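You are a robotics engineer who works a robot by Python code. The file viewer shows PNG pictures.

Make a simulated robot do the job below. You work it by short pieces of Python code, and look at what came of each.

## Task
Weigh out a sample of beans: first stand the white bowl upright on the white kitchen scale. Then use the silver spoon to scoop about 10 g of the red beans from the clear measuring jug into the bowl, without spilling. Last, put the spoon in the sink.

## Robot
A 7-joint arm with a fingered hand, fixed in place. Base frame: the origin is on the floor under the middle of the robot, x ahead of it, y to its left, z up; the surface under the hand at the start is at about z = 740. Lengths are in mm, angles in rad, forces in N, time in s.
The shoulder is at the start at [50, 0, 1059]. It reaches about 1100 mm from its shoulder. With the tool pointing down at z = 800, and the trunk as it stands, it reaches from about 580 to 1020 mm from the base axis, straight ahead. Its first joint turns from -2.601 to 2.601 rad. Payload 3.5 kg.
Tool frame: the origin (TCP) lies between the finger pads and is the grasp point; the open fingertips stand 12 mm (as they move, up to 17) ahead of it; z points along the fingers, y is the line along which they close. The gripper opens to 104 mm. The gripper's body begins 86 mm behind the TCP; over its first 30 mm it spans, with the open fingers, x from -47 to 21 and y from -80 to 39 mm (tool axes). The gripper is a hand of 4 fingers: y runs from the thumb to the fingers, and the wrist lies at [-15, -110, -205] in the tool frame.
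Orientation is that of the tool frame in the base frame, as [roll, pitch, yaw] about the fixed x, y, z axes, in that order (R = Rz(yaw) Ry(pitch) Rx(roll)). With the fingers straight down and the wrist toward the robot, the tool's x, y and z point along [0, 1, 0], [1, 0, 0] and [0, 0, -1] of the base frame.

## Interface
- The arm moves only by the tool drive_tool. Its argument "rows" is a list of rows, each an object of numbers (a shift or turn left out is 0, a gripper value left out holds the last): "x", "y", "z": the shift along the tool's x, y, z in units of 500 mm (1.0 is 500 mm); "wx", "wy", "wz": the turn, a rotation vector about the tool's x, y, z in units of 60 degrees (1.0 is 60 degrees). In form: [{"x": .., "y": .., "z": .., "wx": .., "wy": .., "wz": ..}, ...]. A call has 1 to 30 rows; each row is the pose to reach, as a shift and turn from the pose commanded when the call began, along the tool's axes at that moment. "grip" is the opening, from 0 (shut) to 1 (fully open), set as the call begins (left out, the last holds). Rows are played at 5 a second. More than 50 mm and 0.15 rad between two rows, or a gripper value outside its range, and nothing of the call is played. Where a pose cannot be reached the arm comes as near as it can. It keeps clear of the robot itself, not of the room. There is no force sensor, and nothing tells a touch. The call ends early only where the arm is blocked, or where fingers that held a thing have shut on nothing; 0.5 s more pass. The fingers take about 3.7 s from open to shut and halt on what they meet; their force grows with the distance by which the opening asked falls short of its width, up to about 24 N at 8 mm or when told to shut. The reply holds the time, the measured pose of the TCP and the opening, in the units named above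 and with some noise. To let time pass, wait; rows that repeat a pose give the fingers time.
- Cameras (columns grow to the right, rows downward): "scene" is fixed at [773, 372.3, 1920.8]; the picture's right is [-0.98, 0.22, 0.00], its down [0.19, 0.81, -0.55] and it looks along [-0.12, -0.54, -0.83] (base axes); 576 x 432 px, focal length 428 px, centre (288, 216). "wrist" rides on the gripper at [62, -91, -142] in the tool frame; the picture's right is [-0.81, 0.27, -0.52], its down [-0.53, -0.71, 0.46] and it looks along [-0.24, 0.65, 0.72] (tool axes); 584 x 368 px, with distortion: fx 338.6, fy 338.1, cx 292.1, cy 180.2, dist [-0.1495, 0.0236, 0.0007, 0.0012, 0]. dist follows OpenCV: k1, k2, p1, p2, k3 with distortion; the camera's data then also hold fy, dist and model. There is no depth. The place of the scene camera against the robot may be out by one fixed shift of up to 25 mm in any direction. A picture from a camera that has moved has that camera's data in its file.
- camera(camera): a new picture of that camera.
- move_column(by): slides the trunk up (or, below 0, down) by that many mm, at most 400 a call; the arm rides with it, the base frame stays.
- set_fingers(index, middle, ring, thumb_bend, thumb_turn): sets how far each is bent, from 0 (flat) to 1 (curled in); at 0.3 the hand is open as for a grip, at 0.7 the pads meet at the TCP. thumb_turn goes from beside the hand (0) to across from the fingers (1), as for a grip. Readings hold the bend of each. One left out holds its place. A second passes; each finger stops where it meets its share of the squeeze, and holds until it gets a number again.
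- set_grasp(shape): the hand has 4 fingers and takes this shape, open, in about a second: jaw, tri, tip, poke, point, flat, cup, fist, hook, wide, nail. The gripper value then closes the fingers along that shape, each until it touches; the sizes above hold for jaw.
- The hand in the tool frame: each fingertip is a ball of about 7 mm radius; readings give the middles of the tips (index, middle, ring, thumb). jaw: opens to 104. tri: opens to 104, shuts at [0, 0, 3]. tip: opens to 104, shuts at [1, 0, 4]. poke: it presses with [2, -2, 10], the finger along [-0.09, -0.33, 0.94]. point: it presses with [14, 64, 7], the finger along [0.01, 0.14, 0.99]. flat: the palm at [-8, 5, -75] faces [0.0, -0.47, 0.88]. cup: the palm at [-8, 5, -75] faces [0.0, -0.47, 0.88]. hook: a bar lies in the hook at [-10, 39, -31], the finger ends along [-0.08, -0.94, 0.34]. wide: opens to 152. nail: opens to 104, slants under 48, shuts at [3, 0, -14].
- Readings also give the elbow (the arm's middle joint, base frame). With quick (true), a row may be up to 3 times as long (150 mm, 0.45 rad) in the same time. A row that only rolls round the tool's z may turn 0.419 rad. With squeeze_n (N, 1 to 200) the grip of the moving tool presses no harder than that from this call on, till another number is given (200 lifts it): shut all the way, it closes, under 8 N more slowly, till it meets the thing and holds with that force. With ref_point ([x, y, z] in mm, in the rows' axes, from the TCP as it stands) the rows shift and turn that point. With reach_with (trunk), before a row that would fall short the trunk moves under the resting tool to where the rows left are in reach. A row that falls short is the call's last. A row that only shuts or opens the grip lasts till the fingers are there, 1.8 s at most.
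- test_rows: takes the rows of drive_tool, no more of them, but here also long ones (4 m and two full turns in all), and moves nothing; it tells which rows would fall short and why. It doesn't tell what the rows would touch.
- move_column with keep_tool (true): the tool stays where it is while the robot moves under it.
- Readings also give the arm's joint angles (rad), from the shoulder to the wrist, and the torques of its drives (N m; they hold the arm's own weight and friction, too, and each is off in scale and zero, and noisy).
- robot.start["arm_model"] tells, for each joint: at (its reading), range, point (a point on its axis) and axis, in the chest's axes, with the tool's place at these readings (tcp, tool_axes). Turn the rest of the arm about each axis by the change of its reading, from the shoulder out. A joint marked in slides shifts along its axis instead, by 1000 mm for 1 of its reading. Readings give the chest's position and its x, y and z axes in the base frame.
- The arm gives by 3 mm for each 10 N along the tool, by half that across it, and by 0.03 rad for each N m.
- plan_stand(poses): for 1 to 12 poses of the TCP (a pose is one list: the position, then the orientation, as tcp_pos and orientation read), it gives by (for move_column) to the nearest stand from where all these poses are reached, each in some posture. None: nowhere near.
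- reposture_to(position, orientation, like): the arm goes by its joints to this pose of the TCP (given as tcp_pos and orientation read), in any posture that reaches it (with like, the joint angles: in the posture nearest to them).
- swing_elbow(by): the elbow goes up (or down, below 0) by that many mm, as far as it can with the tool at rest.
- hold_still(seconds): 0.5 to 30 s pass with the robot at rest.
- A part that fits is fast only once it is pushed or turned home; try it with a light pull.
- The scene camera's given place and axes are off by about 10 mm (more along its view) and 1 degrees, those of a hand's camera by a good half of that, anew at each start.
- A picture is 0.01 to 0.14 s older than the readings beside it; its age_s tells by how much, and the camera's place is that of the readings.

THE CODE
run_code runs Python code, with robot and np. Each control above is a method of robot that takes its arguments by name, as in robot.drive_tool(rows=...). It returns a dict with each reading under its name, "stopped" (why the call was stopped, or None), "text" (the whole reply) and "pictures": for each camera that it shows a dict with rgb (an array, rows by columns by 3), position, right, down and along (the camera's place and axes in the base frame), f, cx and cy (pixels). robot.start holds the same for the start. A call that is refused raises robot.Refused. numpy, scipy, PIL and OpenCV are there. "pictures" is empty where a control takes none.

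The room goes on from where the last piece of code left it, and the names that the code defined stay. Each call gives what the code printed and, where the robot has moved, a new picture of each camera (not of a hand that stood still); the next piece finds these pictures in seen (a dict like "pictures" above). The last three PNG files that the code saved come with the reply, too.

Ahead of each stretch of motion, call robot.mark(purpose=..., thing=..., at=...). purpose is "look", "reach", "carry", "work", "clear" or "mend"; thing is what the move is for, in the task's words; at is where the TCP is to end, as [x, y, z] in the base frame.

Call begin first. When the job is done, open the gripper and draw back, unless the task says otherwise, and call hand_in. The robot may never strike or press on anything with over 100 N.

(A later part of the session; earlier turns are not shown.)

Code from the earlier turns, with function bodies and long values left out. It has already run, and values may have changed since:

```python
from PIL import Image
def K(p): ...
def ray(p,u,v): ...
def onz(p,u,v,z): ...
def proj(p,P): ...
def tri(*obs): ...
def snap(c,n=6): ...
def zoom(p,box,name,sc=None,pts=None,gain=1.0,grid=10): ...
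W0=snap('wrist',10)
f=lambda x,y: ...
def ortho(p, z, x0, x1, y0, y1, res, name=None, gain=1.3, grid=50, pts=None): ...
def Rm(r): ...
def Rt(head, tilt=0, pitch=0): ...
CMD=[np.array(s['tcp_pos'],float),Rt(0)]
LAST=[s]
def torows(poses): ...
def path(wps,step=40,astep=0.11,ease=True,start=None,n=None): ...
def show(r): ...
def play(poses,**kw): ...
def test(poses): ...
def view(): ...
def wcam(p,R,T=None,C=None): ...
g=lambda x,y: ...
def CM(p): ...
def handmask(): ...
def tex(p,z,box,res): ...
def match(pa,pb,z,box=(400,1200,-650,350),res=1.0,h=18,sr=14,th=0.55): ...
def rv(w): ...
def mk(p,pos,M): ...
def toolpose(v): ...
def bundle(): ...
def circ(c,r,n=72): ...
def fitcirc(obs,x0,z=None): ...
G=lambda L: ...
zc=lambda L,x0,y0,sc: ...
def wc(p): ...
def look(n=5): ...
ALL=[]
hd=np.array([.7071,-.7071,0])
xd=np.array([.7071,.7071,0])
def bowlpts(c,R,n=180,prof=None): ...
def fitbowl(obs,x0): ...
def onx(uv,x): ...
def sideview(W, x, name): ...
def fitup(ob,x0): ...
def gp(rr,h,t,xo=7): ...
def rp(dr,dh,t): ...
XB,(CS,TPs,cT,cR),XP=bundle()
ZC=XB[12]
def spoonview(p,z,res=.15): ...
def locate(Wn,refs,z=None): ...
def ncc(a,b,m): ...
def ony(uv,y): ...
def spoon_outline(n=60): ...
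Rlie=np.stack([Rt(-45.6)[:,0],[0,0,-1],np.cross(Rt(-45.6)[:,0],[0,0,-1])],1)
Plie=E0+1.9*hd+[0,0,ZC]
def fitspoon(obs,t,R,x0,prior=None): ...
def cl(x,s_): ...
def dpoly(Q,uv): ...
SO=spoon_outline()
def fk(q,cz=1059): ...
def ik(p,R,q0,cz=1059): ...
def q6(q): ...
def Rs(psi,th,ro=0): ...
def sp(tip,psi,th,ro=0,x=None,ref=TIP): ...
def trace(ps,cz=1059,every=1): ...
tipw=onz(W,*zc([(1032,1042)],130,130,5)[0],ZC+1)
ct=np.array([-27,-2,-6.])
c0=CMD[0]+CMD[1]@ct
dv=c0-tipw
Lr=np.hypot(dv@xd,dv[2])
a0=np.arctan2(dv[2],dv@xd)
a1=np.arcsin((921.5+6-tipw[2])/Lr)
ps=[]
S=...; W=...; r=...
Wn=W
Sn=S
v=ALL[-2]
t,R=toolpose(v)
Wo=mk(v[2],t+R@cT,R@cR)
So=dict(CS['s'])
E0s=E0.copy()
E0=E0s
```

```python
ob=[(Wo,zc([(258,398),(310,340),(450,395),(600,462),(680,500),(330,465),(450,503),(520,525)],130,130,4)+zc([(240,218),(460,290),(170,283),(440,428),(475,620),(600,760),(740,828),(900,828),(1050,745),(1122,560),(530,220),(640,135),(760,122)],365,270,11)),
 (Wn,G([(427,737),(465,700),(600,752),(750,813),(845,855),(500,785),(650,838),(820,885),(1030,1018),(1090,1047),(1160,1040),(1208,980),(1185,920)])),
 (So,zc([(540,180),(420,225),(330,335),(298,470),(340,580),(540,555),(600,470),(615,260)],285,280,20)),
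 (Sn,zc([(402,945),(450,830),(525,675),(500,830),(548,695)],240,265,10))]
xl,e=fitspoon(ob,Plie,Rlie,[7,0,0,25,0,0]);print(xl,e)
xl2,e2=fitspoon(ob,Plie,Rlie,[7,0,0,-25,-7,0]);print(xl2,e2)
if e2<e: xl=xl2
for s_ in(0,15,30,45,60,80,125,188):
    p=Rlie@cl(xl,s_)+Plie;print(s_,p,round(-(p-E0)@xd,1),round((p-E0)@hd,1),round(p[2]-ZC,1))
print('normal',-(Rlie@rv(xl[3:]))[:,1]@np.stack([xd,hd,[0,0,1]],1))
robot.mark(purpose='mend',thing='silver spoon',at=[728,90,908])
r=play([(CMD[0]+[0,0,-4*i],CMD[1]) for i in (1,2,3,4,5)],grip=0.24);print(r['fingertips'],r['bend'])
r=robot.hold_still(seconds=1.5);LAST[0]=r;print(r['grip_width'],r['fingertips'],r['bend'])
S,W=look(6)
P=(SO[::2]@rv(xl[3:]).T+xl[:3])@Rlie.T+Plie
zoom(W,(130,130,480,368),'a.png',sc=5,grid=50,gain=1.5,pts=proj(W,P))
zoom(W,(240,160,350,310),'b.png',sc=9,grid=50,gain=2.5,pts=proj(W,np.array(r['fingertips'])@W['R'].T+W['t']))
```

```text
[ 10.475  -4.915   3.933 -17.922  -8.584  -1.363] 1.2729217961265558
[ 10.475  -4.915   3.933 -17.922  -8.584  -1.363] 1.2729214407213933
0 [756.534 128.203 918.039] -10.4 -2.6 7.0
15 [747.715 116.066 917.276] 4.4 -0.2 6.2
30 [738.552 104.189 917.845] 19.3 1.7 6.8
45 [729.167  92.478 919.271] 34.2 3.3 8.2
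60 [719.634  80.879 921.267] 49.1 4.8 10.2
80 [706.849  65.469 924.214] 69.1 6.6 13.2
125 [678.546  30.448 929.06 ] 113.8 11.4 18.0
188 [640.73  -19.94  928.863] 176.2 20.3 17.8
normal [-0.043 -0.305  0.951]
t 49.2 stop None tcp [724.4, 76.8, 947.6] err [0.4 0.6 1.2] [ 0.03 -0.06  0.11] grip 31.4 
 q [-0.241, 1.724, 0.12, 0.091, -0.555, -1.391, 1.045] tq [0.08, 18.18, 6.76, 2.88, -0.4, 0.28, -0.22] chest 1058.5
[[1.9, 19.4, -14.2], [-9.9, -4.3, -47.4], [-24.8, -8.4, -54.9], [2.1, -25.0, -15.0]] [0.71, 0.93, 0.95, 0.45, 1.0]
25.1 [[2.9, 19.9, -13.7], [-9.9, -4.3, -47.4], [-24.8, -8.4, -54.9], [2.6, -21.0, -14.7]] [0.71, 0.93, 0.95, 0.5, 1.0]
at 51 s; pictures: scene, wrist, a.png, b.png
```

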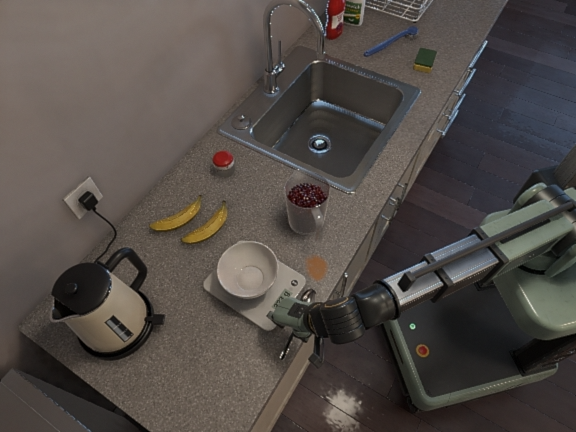

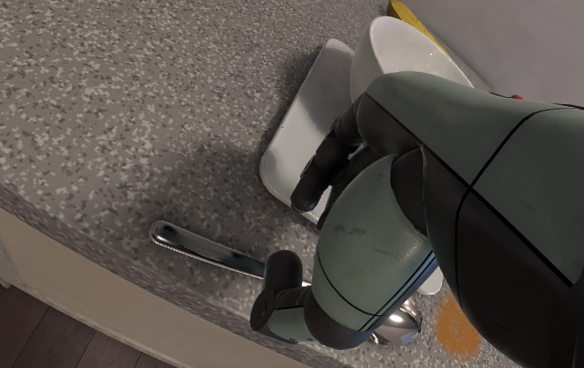

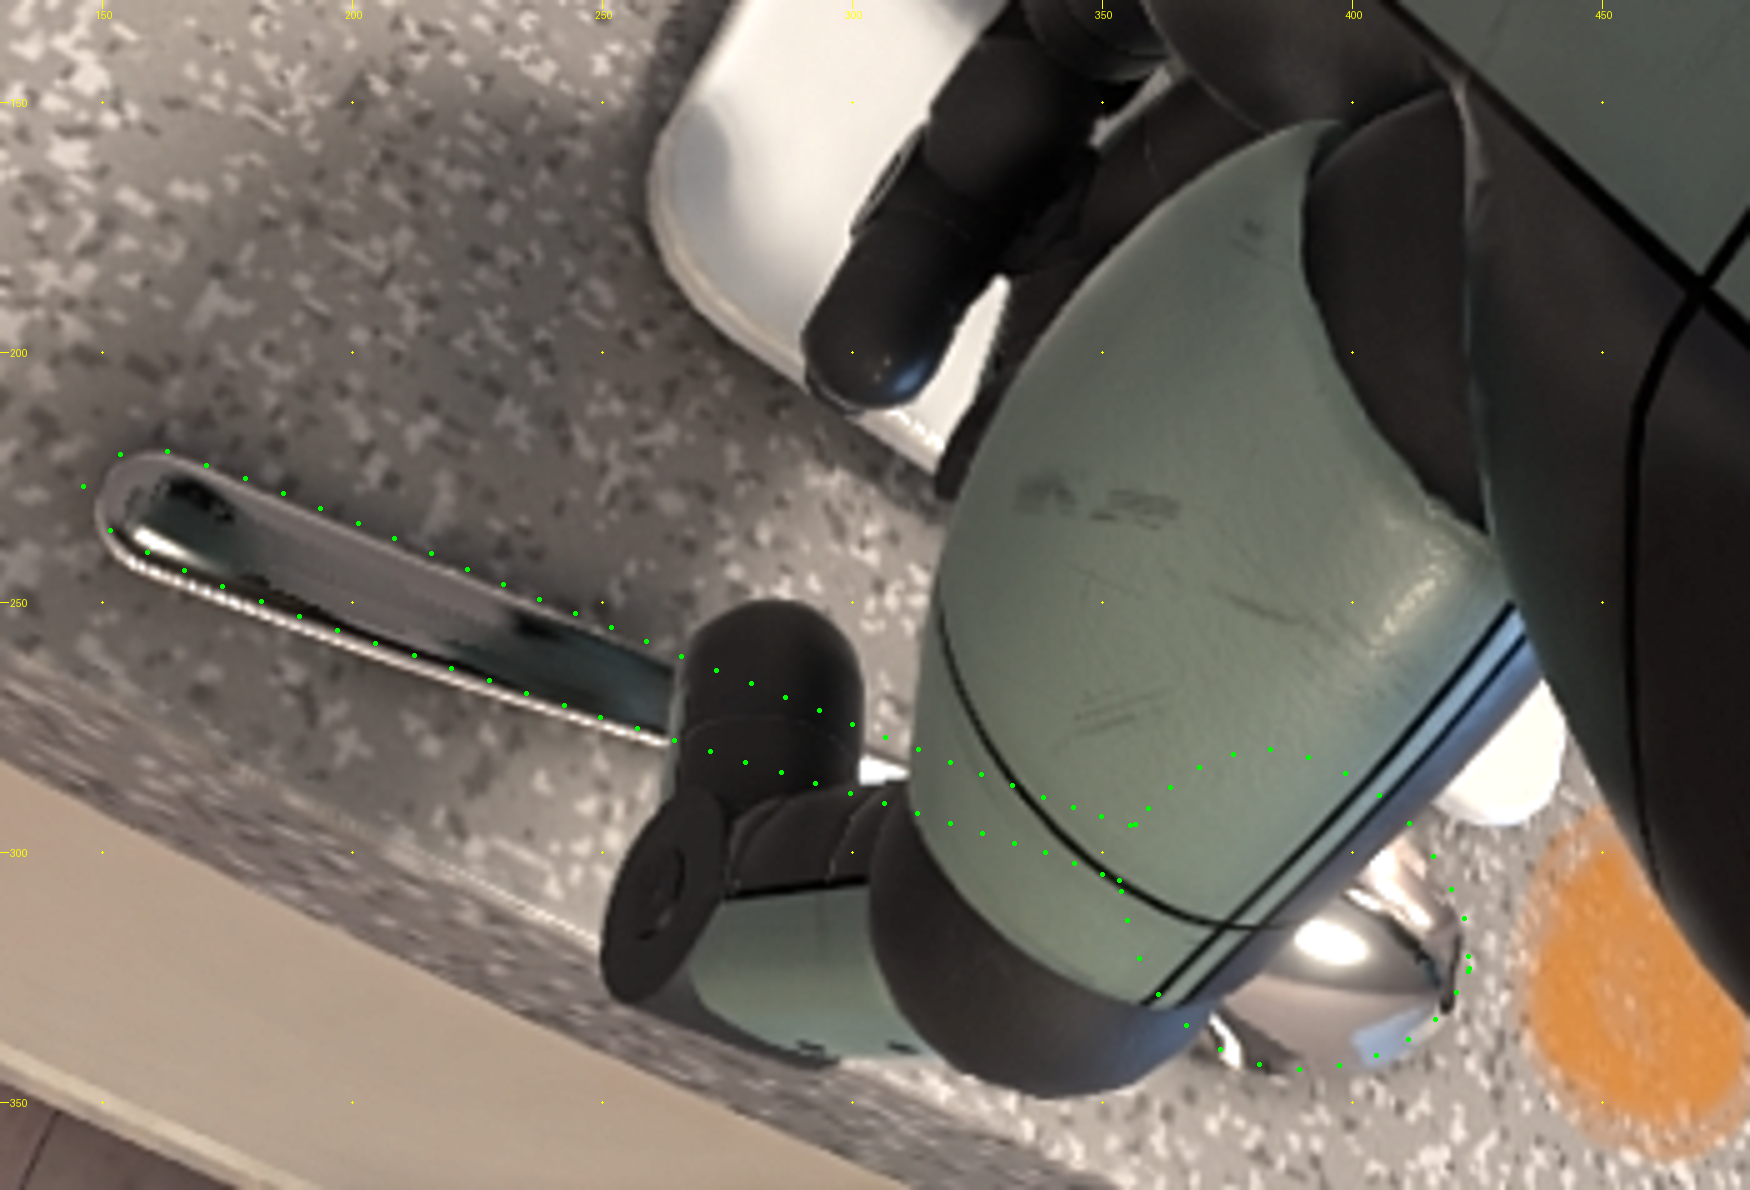

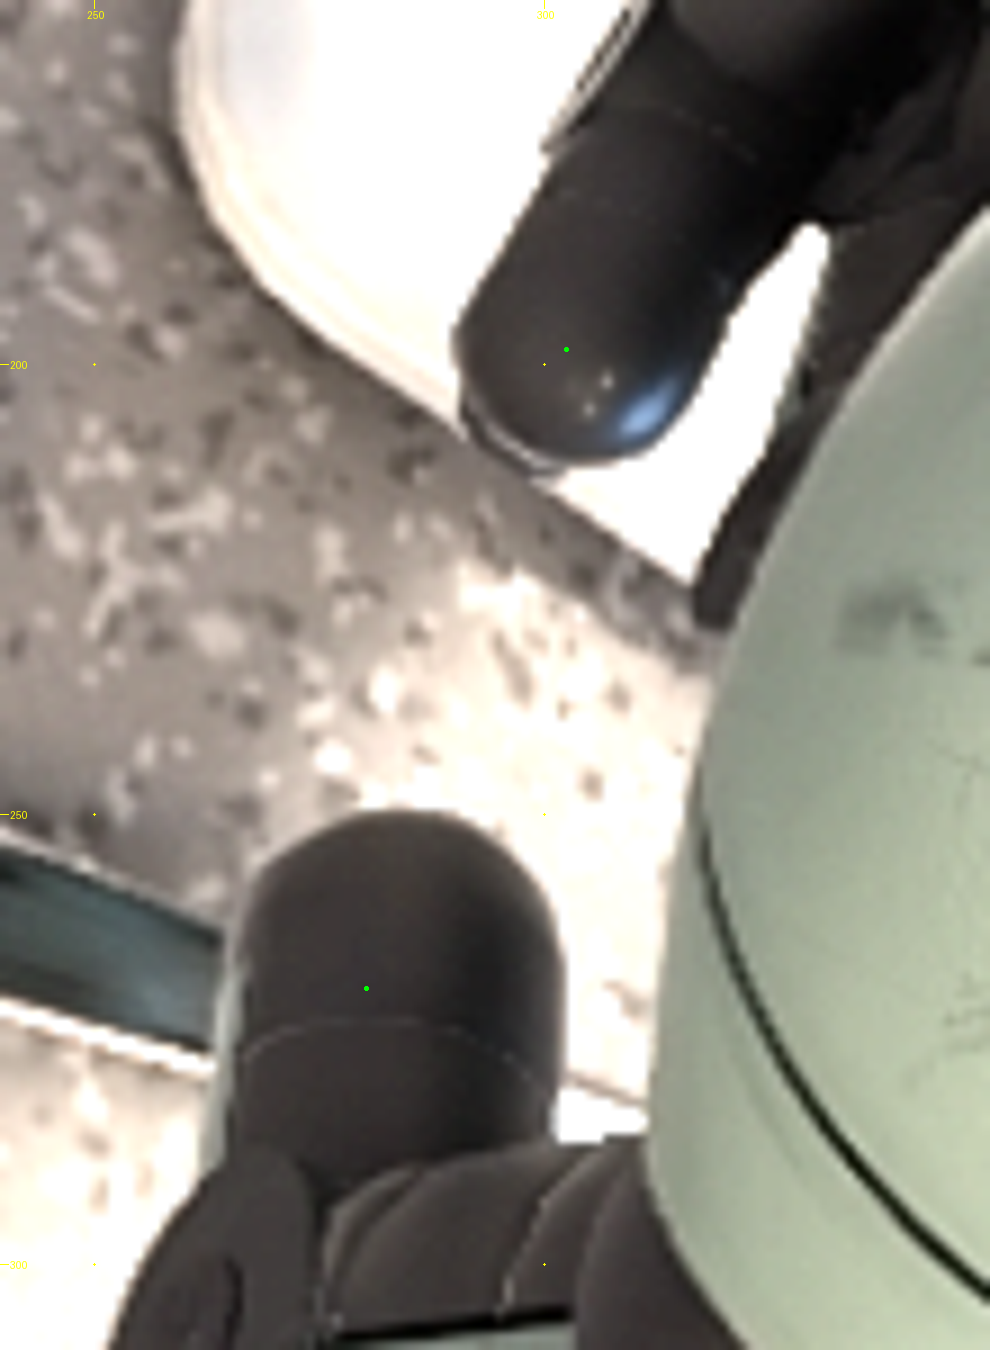

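```python
WT=mk(W0,cT,cR)
print([onx((295.3,210.3),x) for x in(2,3,4)], [onx((304,197),x) for x in(2,3,4)])
ob3=ob+[(W,zc([(95,505),(160,452),(300,503),(450,567),(600,633),(140,570),(300,632),(450,682),(600,725)],130,130,5))]
xl,e=fitspoon(ob3,Plie,Rlie,xl,lambda x:[(-cl(x,15)[1]-2.9)/.05,(-cl(x,154)[1]-13.3)/.1]);print(xl,e)
for s_ in(0,15,30,50,60,80,125,188):
    p=Rlie@cl(xl,s_)+Plie;print(s_,p,round(-(p-E0)@xd,1),round((p-E0)@hd,1),round(p[2]-ZC,1))
ortho(W,929,660,800,0,160,0.15,'a.png',grid=10);
ortho(W,915.5,660,800,0,160,0.15,'b.png',grid=10,pts=(SO[::2]@rv(xl[3:]).T+xl[:3])@Rlie.T+Plie);
print(W['t']-CMD[0]);locate(W,[CS[4]]);print(CMD[0])
```

```text
[array([ 2.  , 15.7 , -7.69]), array([  3.   ,  13.804, -10.149]), array([  4.   ,  11.909, -12.608])] [array([  2.   ,  21.802, -12.995]), array([  3.   ,  19.79 , -15.353]), array([  4.   ,  17.779, -17.712])]
[  7.94   -1.693   2.794 -15.329  -8.521  -1.702] 1.7764426833064788
0 [755.583 125.544 914.845] -7.9 -1.4 3.8
15 [746.74  113.436 913.932] 6.9 0.9 2.9
30 [737.592 101.541 914.368] 21.8 2.9 3.3
50 [725.09   85.894 916.299] 41.7 5.1 5.3
60 [718.774  78.116 917.553] 51.7 6.1 6.5
80 [706.077  62.607 920.352] 71.6 8.1 9.3
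125 [677.915  27.424 924.841] 116.4 13.1 13.8
188 [640.087 -22.949 924.05 ] 178.8 21.9 13.0
[-1.171  0.171  1.325]
114 tcp [723.758  75.859 947.419] [ 0.935 -0.501 -0.29  -0.019  0.101 -0.055] 0.07984548646243547
[723.995  76.19  946.383]
at 51 s; pictures: a.png, b.png
```

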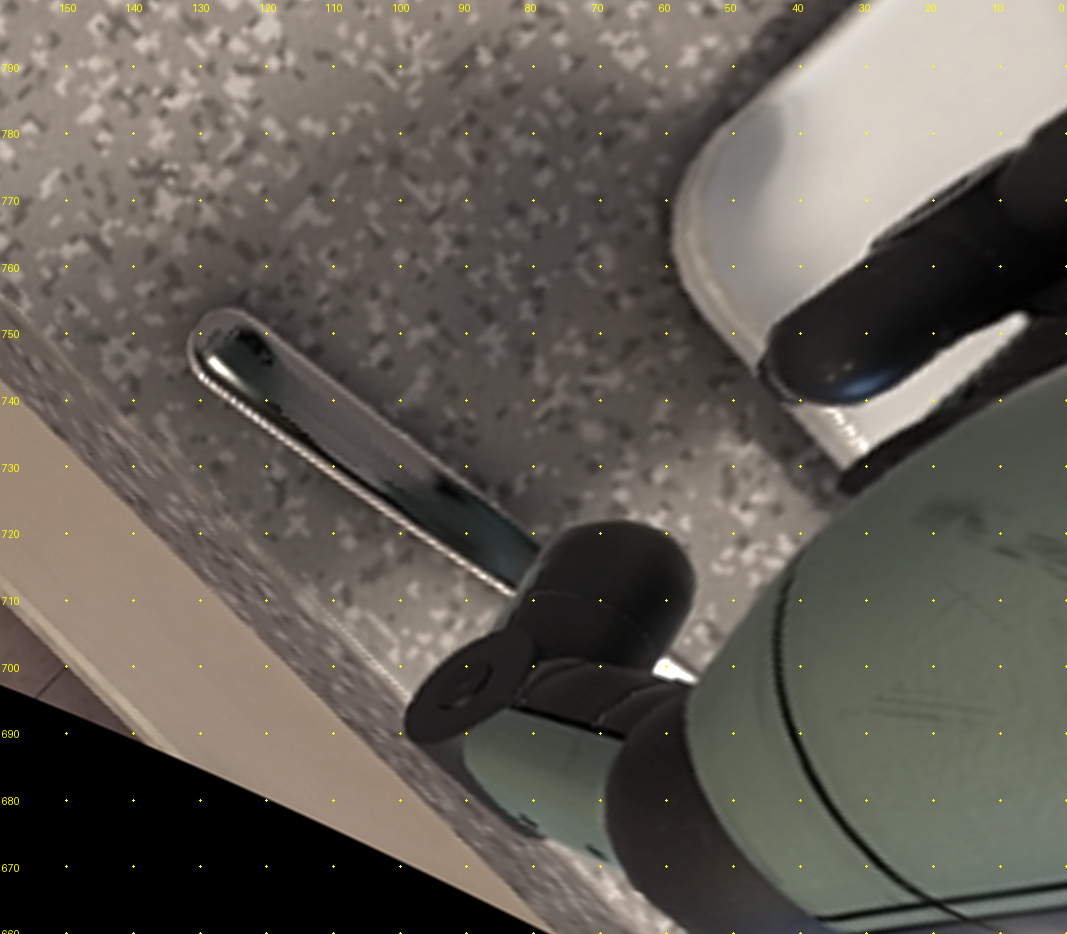

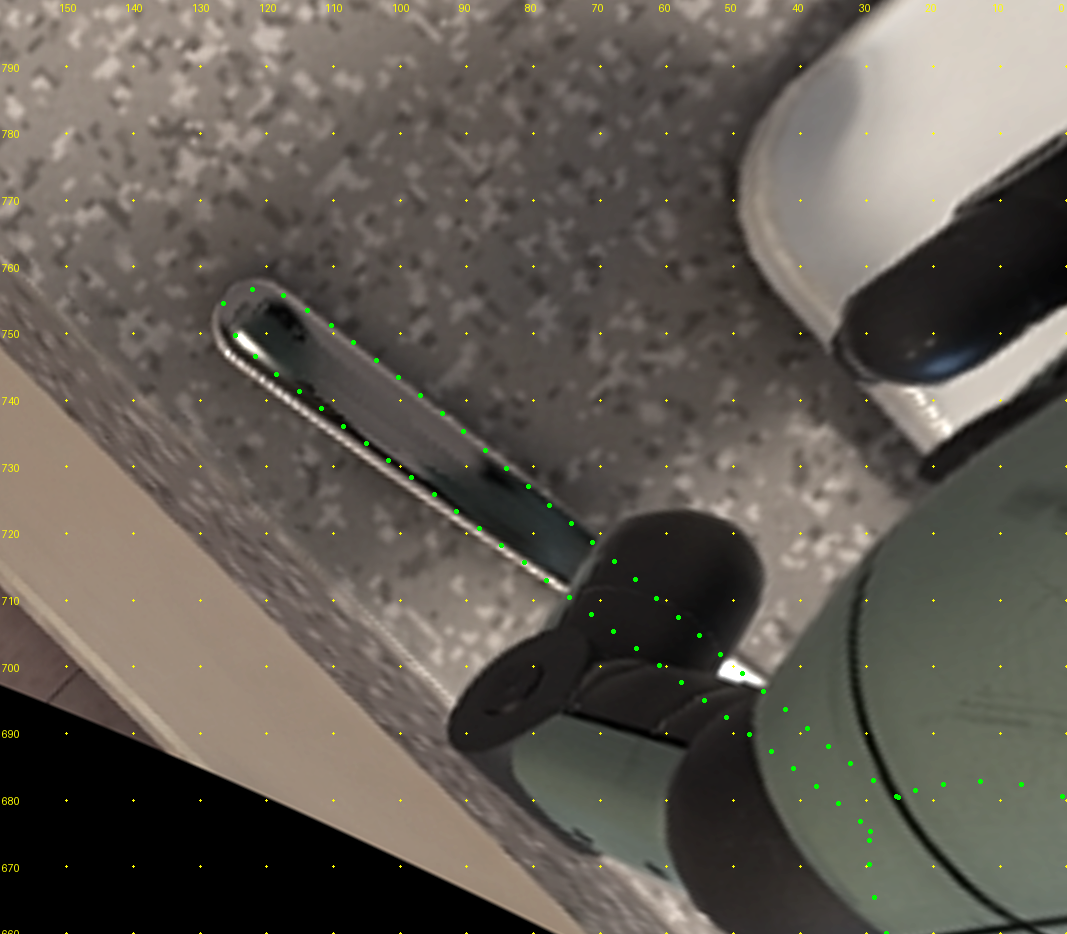

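```python
pc=Rlie@cl(xl,47)+Plie;Rn=Rt(-38.8,0)
Pn=np.array([*pc[:2],902.8])-3*Rn[:,0]-0.6*Rn[:,1]
robot.mark(purpose='mend',thing='silver spoon',at=Pn.tolist())
r=play([(CMD[0]*.6+(Pn+[0,0,28])*.4,Rt(-42.5)),(Pn+[0,0,26],Rn),(Pn+[0,0,15],Rn),(Pn+[0,0,7],Rn),(Pn+[0,0,2.5],Rn),(Pn,Rn)],grip=0.195);print(r['fingertips'],r['bend'])
S,W=look(5);locate(W,[CS[4]]);print(CMD[0])
zoom(W,(130,130,480,368),'a.png',sc=5,grid=50,gain=1.8)
```

```text
t 52.3 stop None tcp [724.5, 84.8, 904.2] err [-0.1 -1.5  1.4] [-0.09 -0.17 -0.19] grip 20.1 
 q [-0.241, 1.655, 0.115, 0.086, -0.525, -1.269, 0.974] tq [0.55, 17.21, 3.94, 1.27, -0.37, 0.53, -0.16] chest 1058.5
[[3.5, 16.8, -14.4], [-9.9, -4.3, -47.4], [-24.8, -8.4, -54.9], [1.6, -18.3, -15.4]] [0.72, 0.93, 0.95, 0.5, 1.0]
66 tcp [724.863  84.944 903.613] [ 0.862  0.474 -0.359  0.038  0.002 -0.019] 0.06941510989274136
[724.638  86.265 902.8  ]
at 52 s; pictures: scene, wrist, a.png
```

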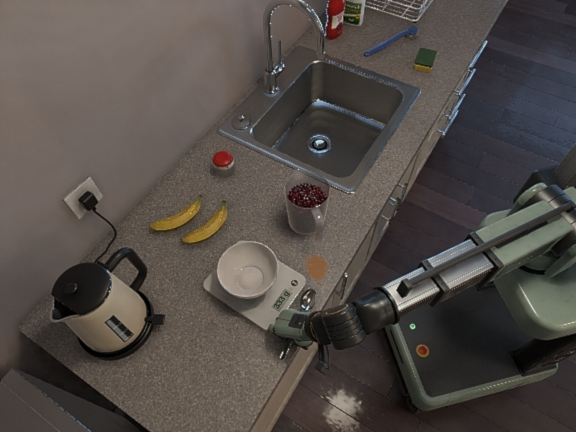

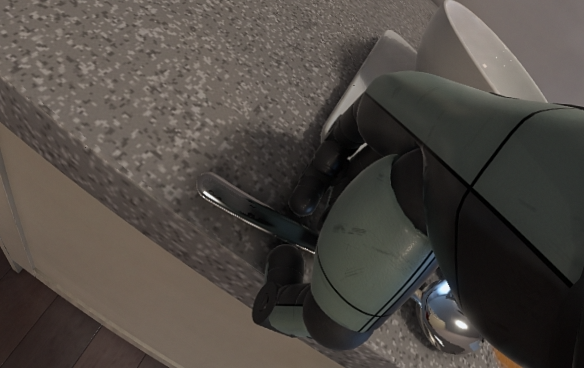

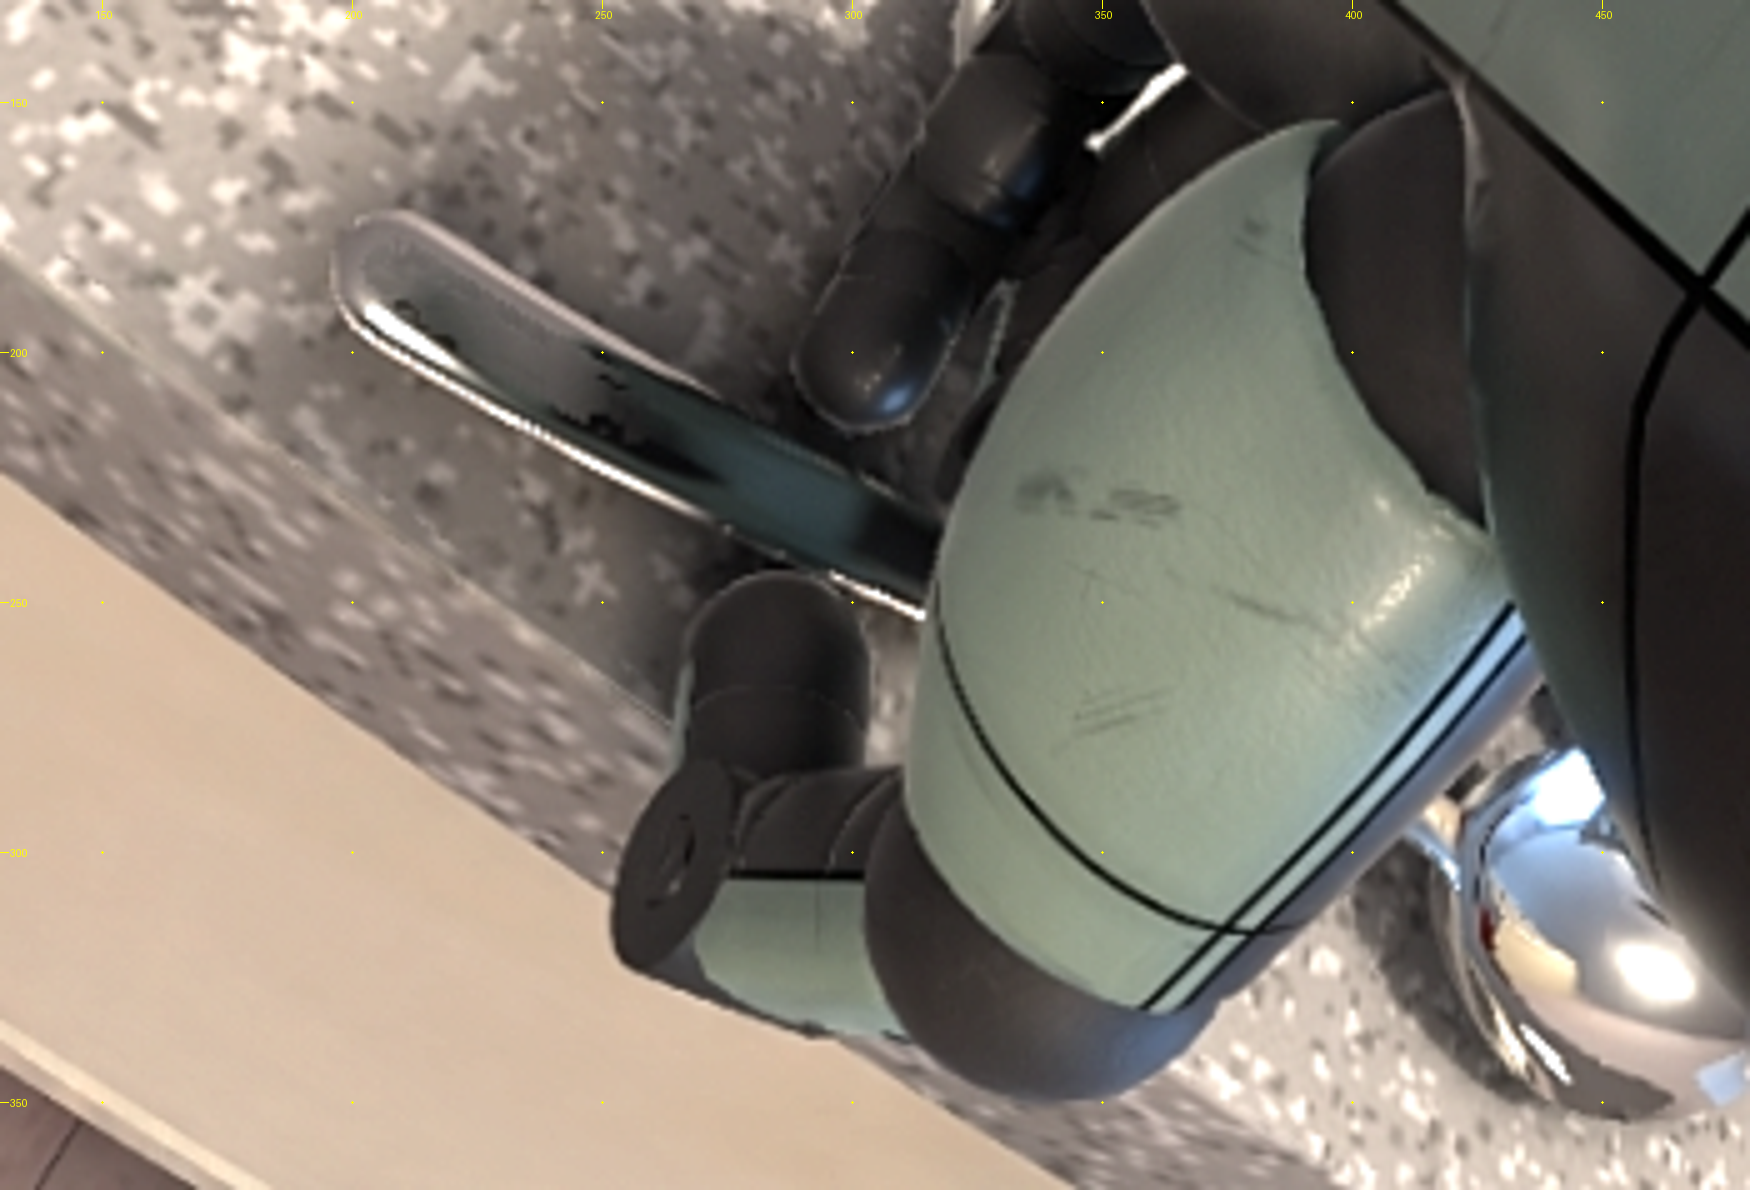

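```python
r=play([(CMD[0]+[0,0,-1.8],CMD[1])]);print(r['fingertips'],r['bend'])
S,W=look(4);locate(W,[CS[4]]);print(CMD[0])
zoom(W,(230,170,340,290),'a.png',sc=9,grid=50,gain=2.5)
```

```text
t 52.9 stop None tcp [725.5, 84.4, 903.0] err [ 0.9 -1.9  2. ] [-0.26 -0.11 -0.02] grip 20.6 
 q [-0.241, 1.653, 0.113, 0.086, -0.527, -1.267, 0.976] tq [-0.31, 15.75, 3.56, 0.65, -0.14, 0.3, -0.2] chest 1058.6
[[3.5, 16.8, -14.4], [-9.9, -4.3, -47.4], [-24.8, -8.4, -54.9], [1.6, -18.3, -15.4]] [0.72, 0.93, 0.95, 0.5, 1.0]
63 tcp [724.695  85.169 902.671] [ 0.317  0.56  -0.057  0.047  0.058 -0.071] 0.04320509261099163
[724.638  86.265 901.   ]
at 53 s; pictures: scene, wrist, a.png
```

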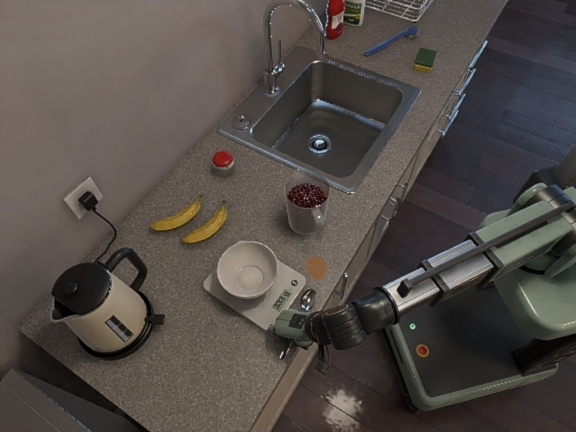

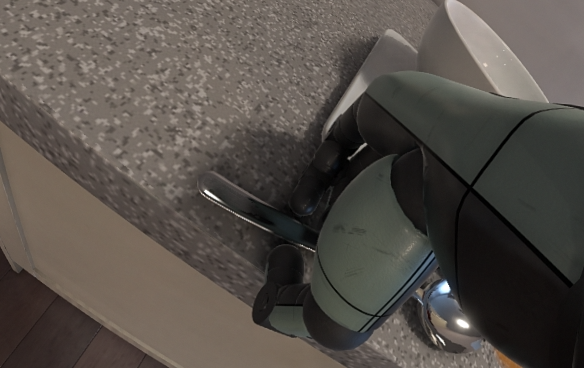

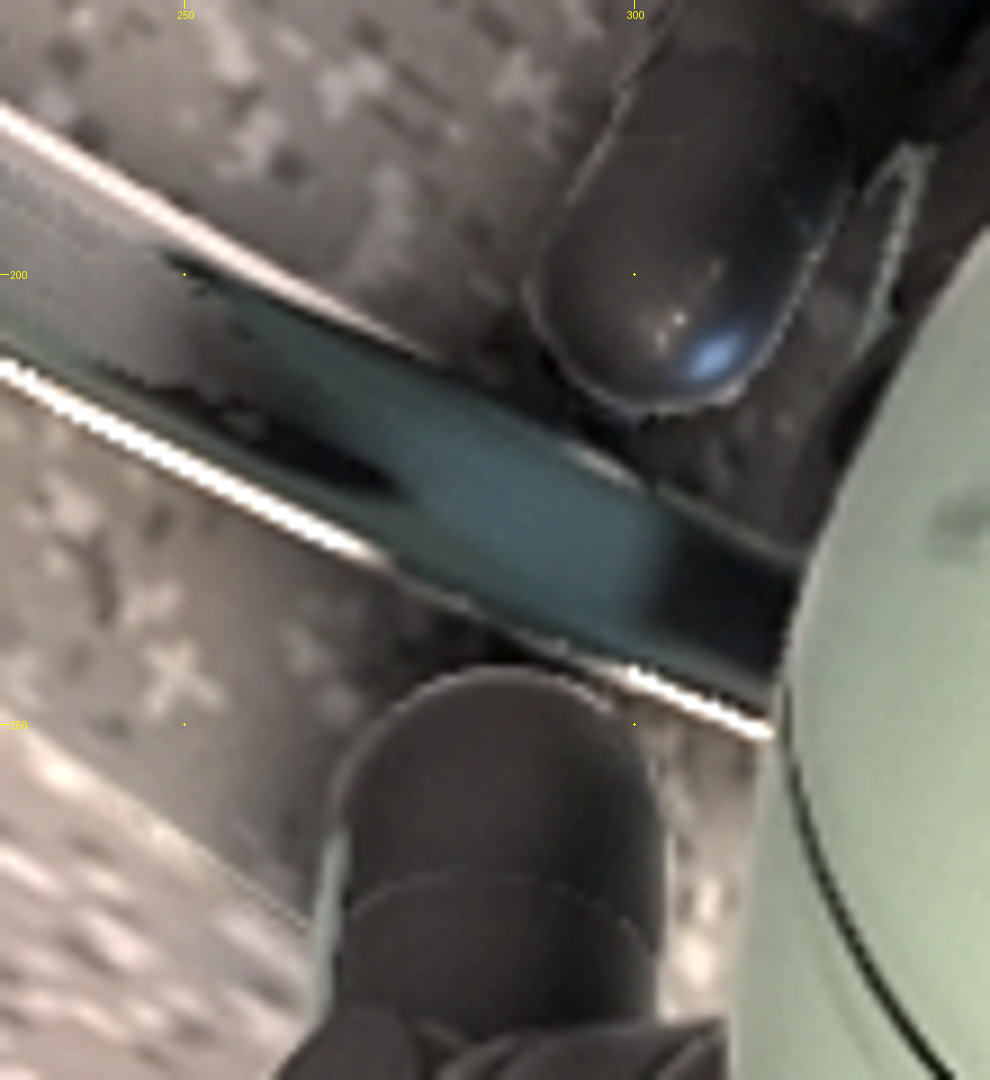

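```python
r=play([tuple(CMD)],grip=0.0,squeeze_n=5);print(r['fingertips'],r['bend'])
S,W=look(5)
zoom(W,(170,150,500,368),'a.png',sc=5,grid=50,gain=1.8)
zoom(W,(230,170,340,290),'b.png',sc=9,grid=50,gain=2.8)
zoom(S,(250,275,335,380),'c.png',sc=10,gain=1.5)
```

```text
t 54.6 stop None tcp [724.6, 85.0, 903.1] err [-0.  -1.3  2.1] [-0.21 -0.11 -0.25] grip 7.4 
 q [-0.243, 1.653, 0.113, 0.086, -0.527, -1.265, 0.977] tq [0.09, 16.19, 4.05, 1.42, -0.07, 0.14, -0.28] chest 1058.5
[[3.6, 9.4, -14.2], [-9.1, -4.4, -52.4], [-25.1, -6.5, -61.5], [3.0, -12.2, -15.9]] [0.75, 0.97, 0.99, 0.5, 1.0]
at 55 s; pictures: scene, wrist, a.png, b.png, c.png
```

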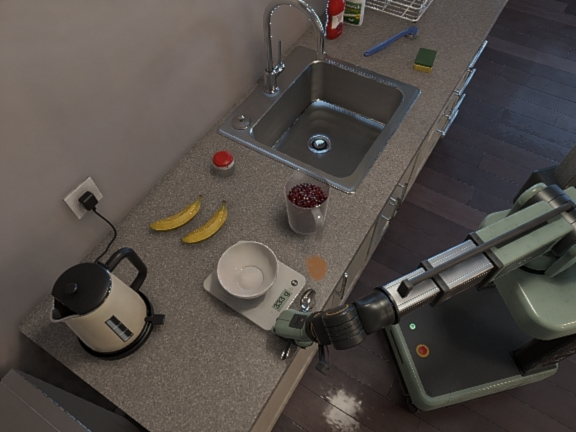

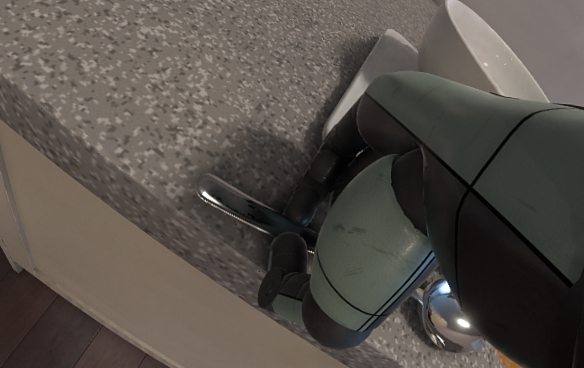

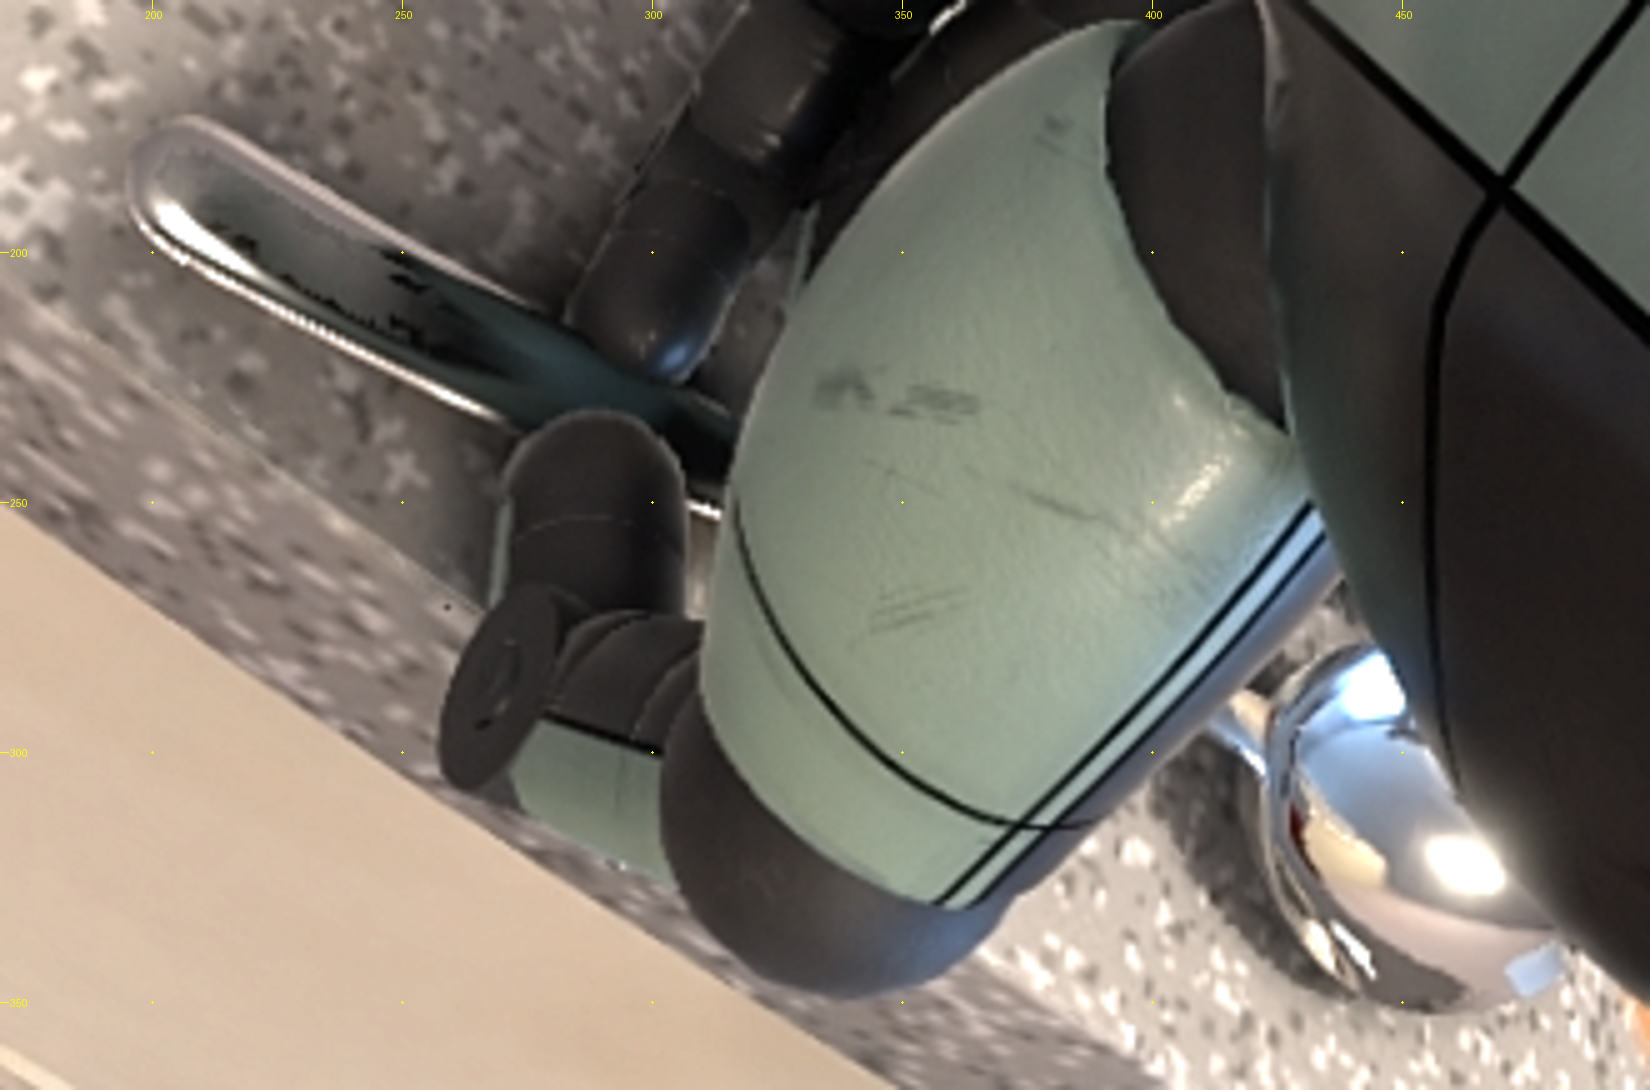

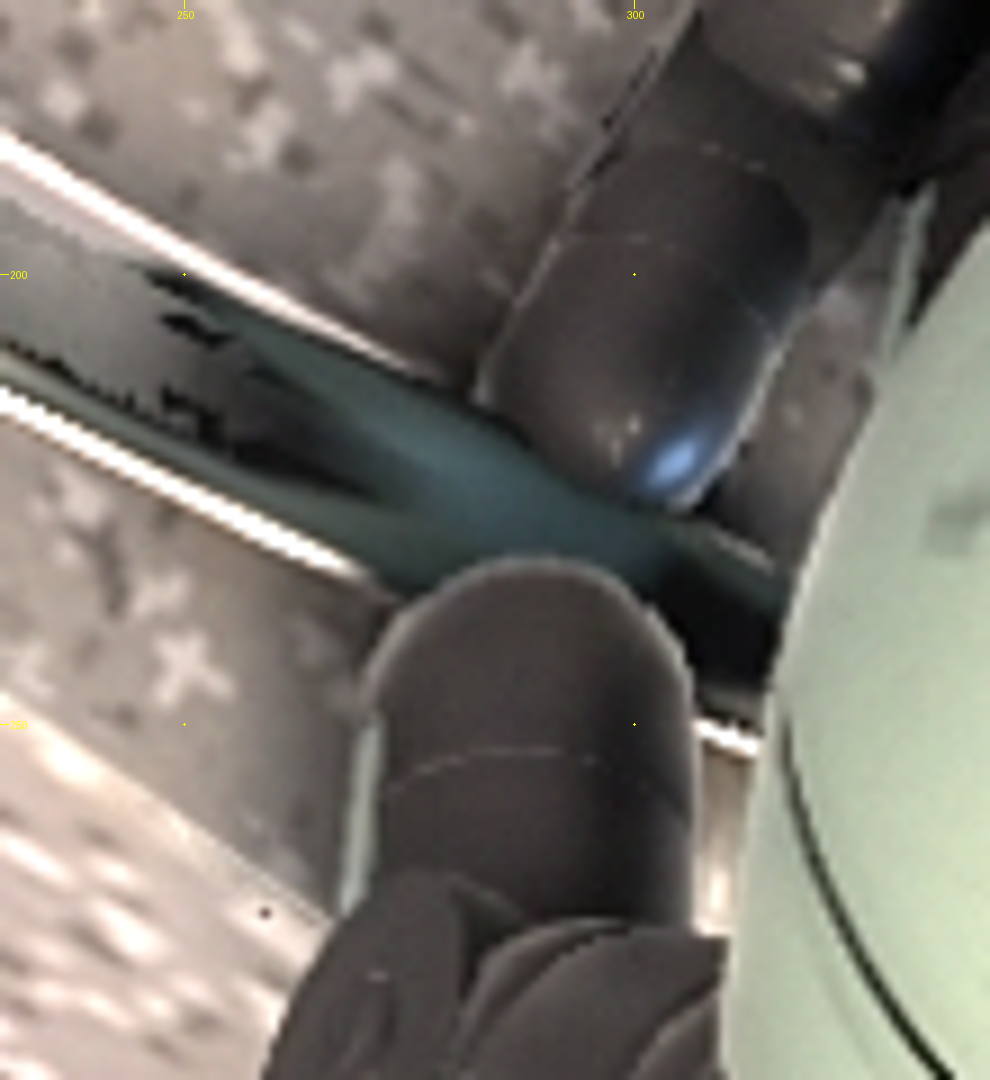

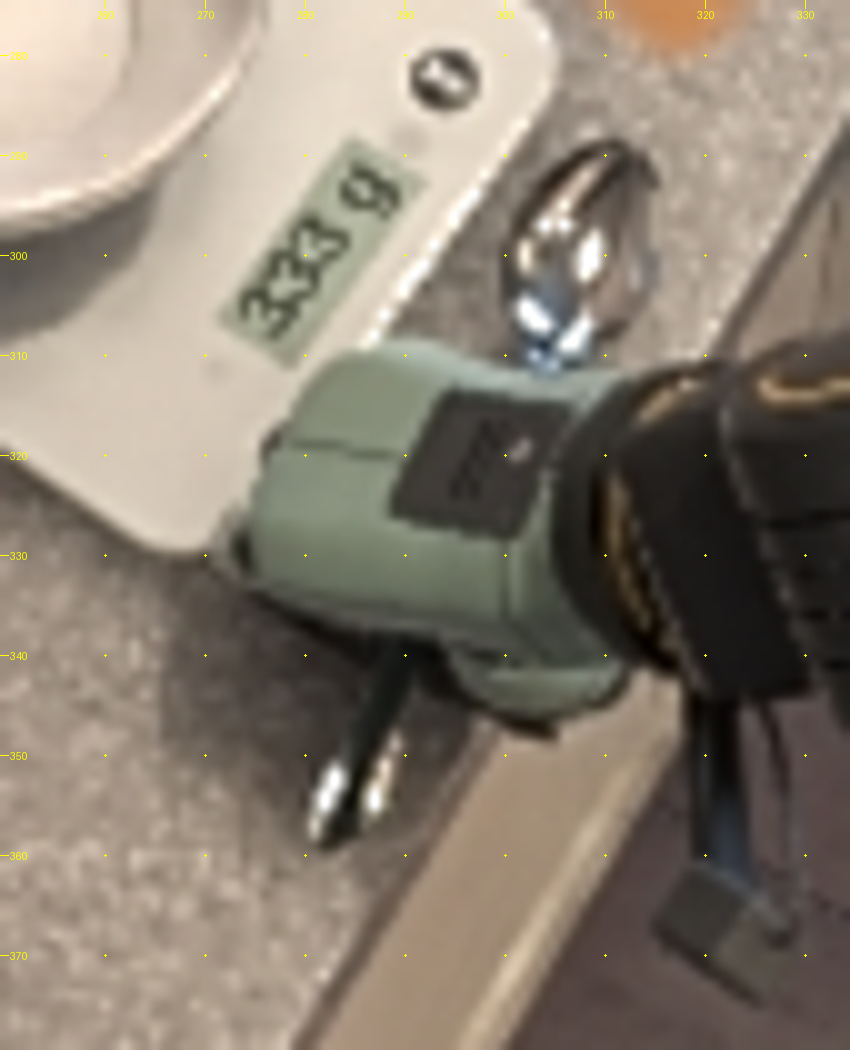

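```python
Wk0=W
robot.mark(purpose='carry',thing='silver spoon',at=[630,-160,1130])
p1=CMD[0].copy();R1=CMD[1].copy();Pn1=p1.copy()
r=play([(p1+[0,0,5],R1),(p1+[0,0,13],R1),(p1+[0,0,21],R1)]);print(r['fingertips'],r['bend'])
S,W=look(5)
zoom(W,(170,150,500,368),'a.png',sc=5,grid=50,gain=1.8)
zoom(S,(250,275,335,380),'c.png',sc=10,gain=1.5)
```

```text
t 55.8 stop None tcp [724.7, 85.3, 922.4] err [ 0.1 -1.   0.4] [-0.15 -0.23 -0.25] grip 5.3 
 q [-0.241, 1.686, 0.115, 0.086, -0.522, -1.295, 0.958] tq [0.84, 17.99, 5.69, 2.46, -0.37, 0.38, -0.26] chest 1058.5
[[4.1, 8.0, -13.4], [-8.5, -3.4, -56.7], [-25.3, -4.7, -64.1], [1.8, -11.5, -14.7]] [0.75, 1.0, 1.0, 0.5, 1.0]
at 56 s; pictures: scene, wrist, a.png, c.png
```

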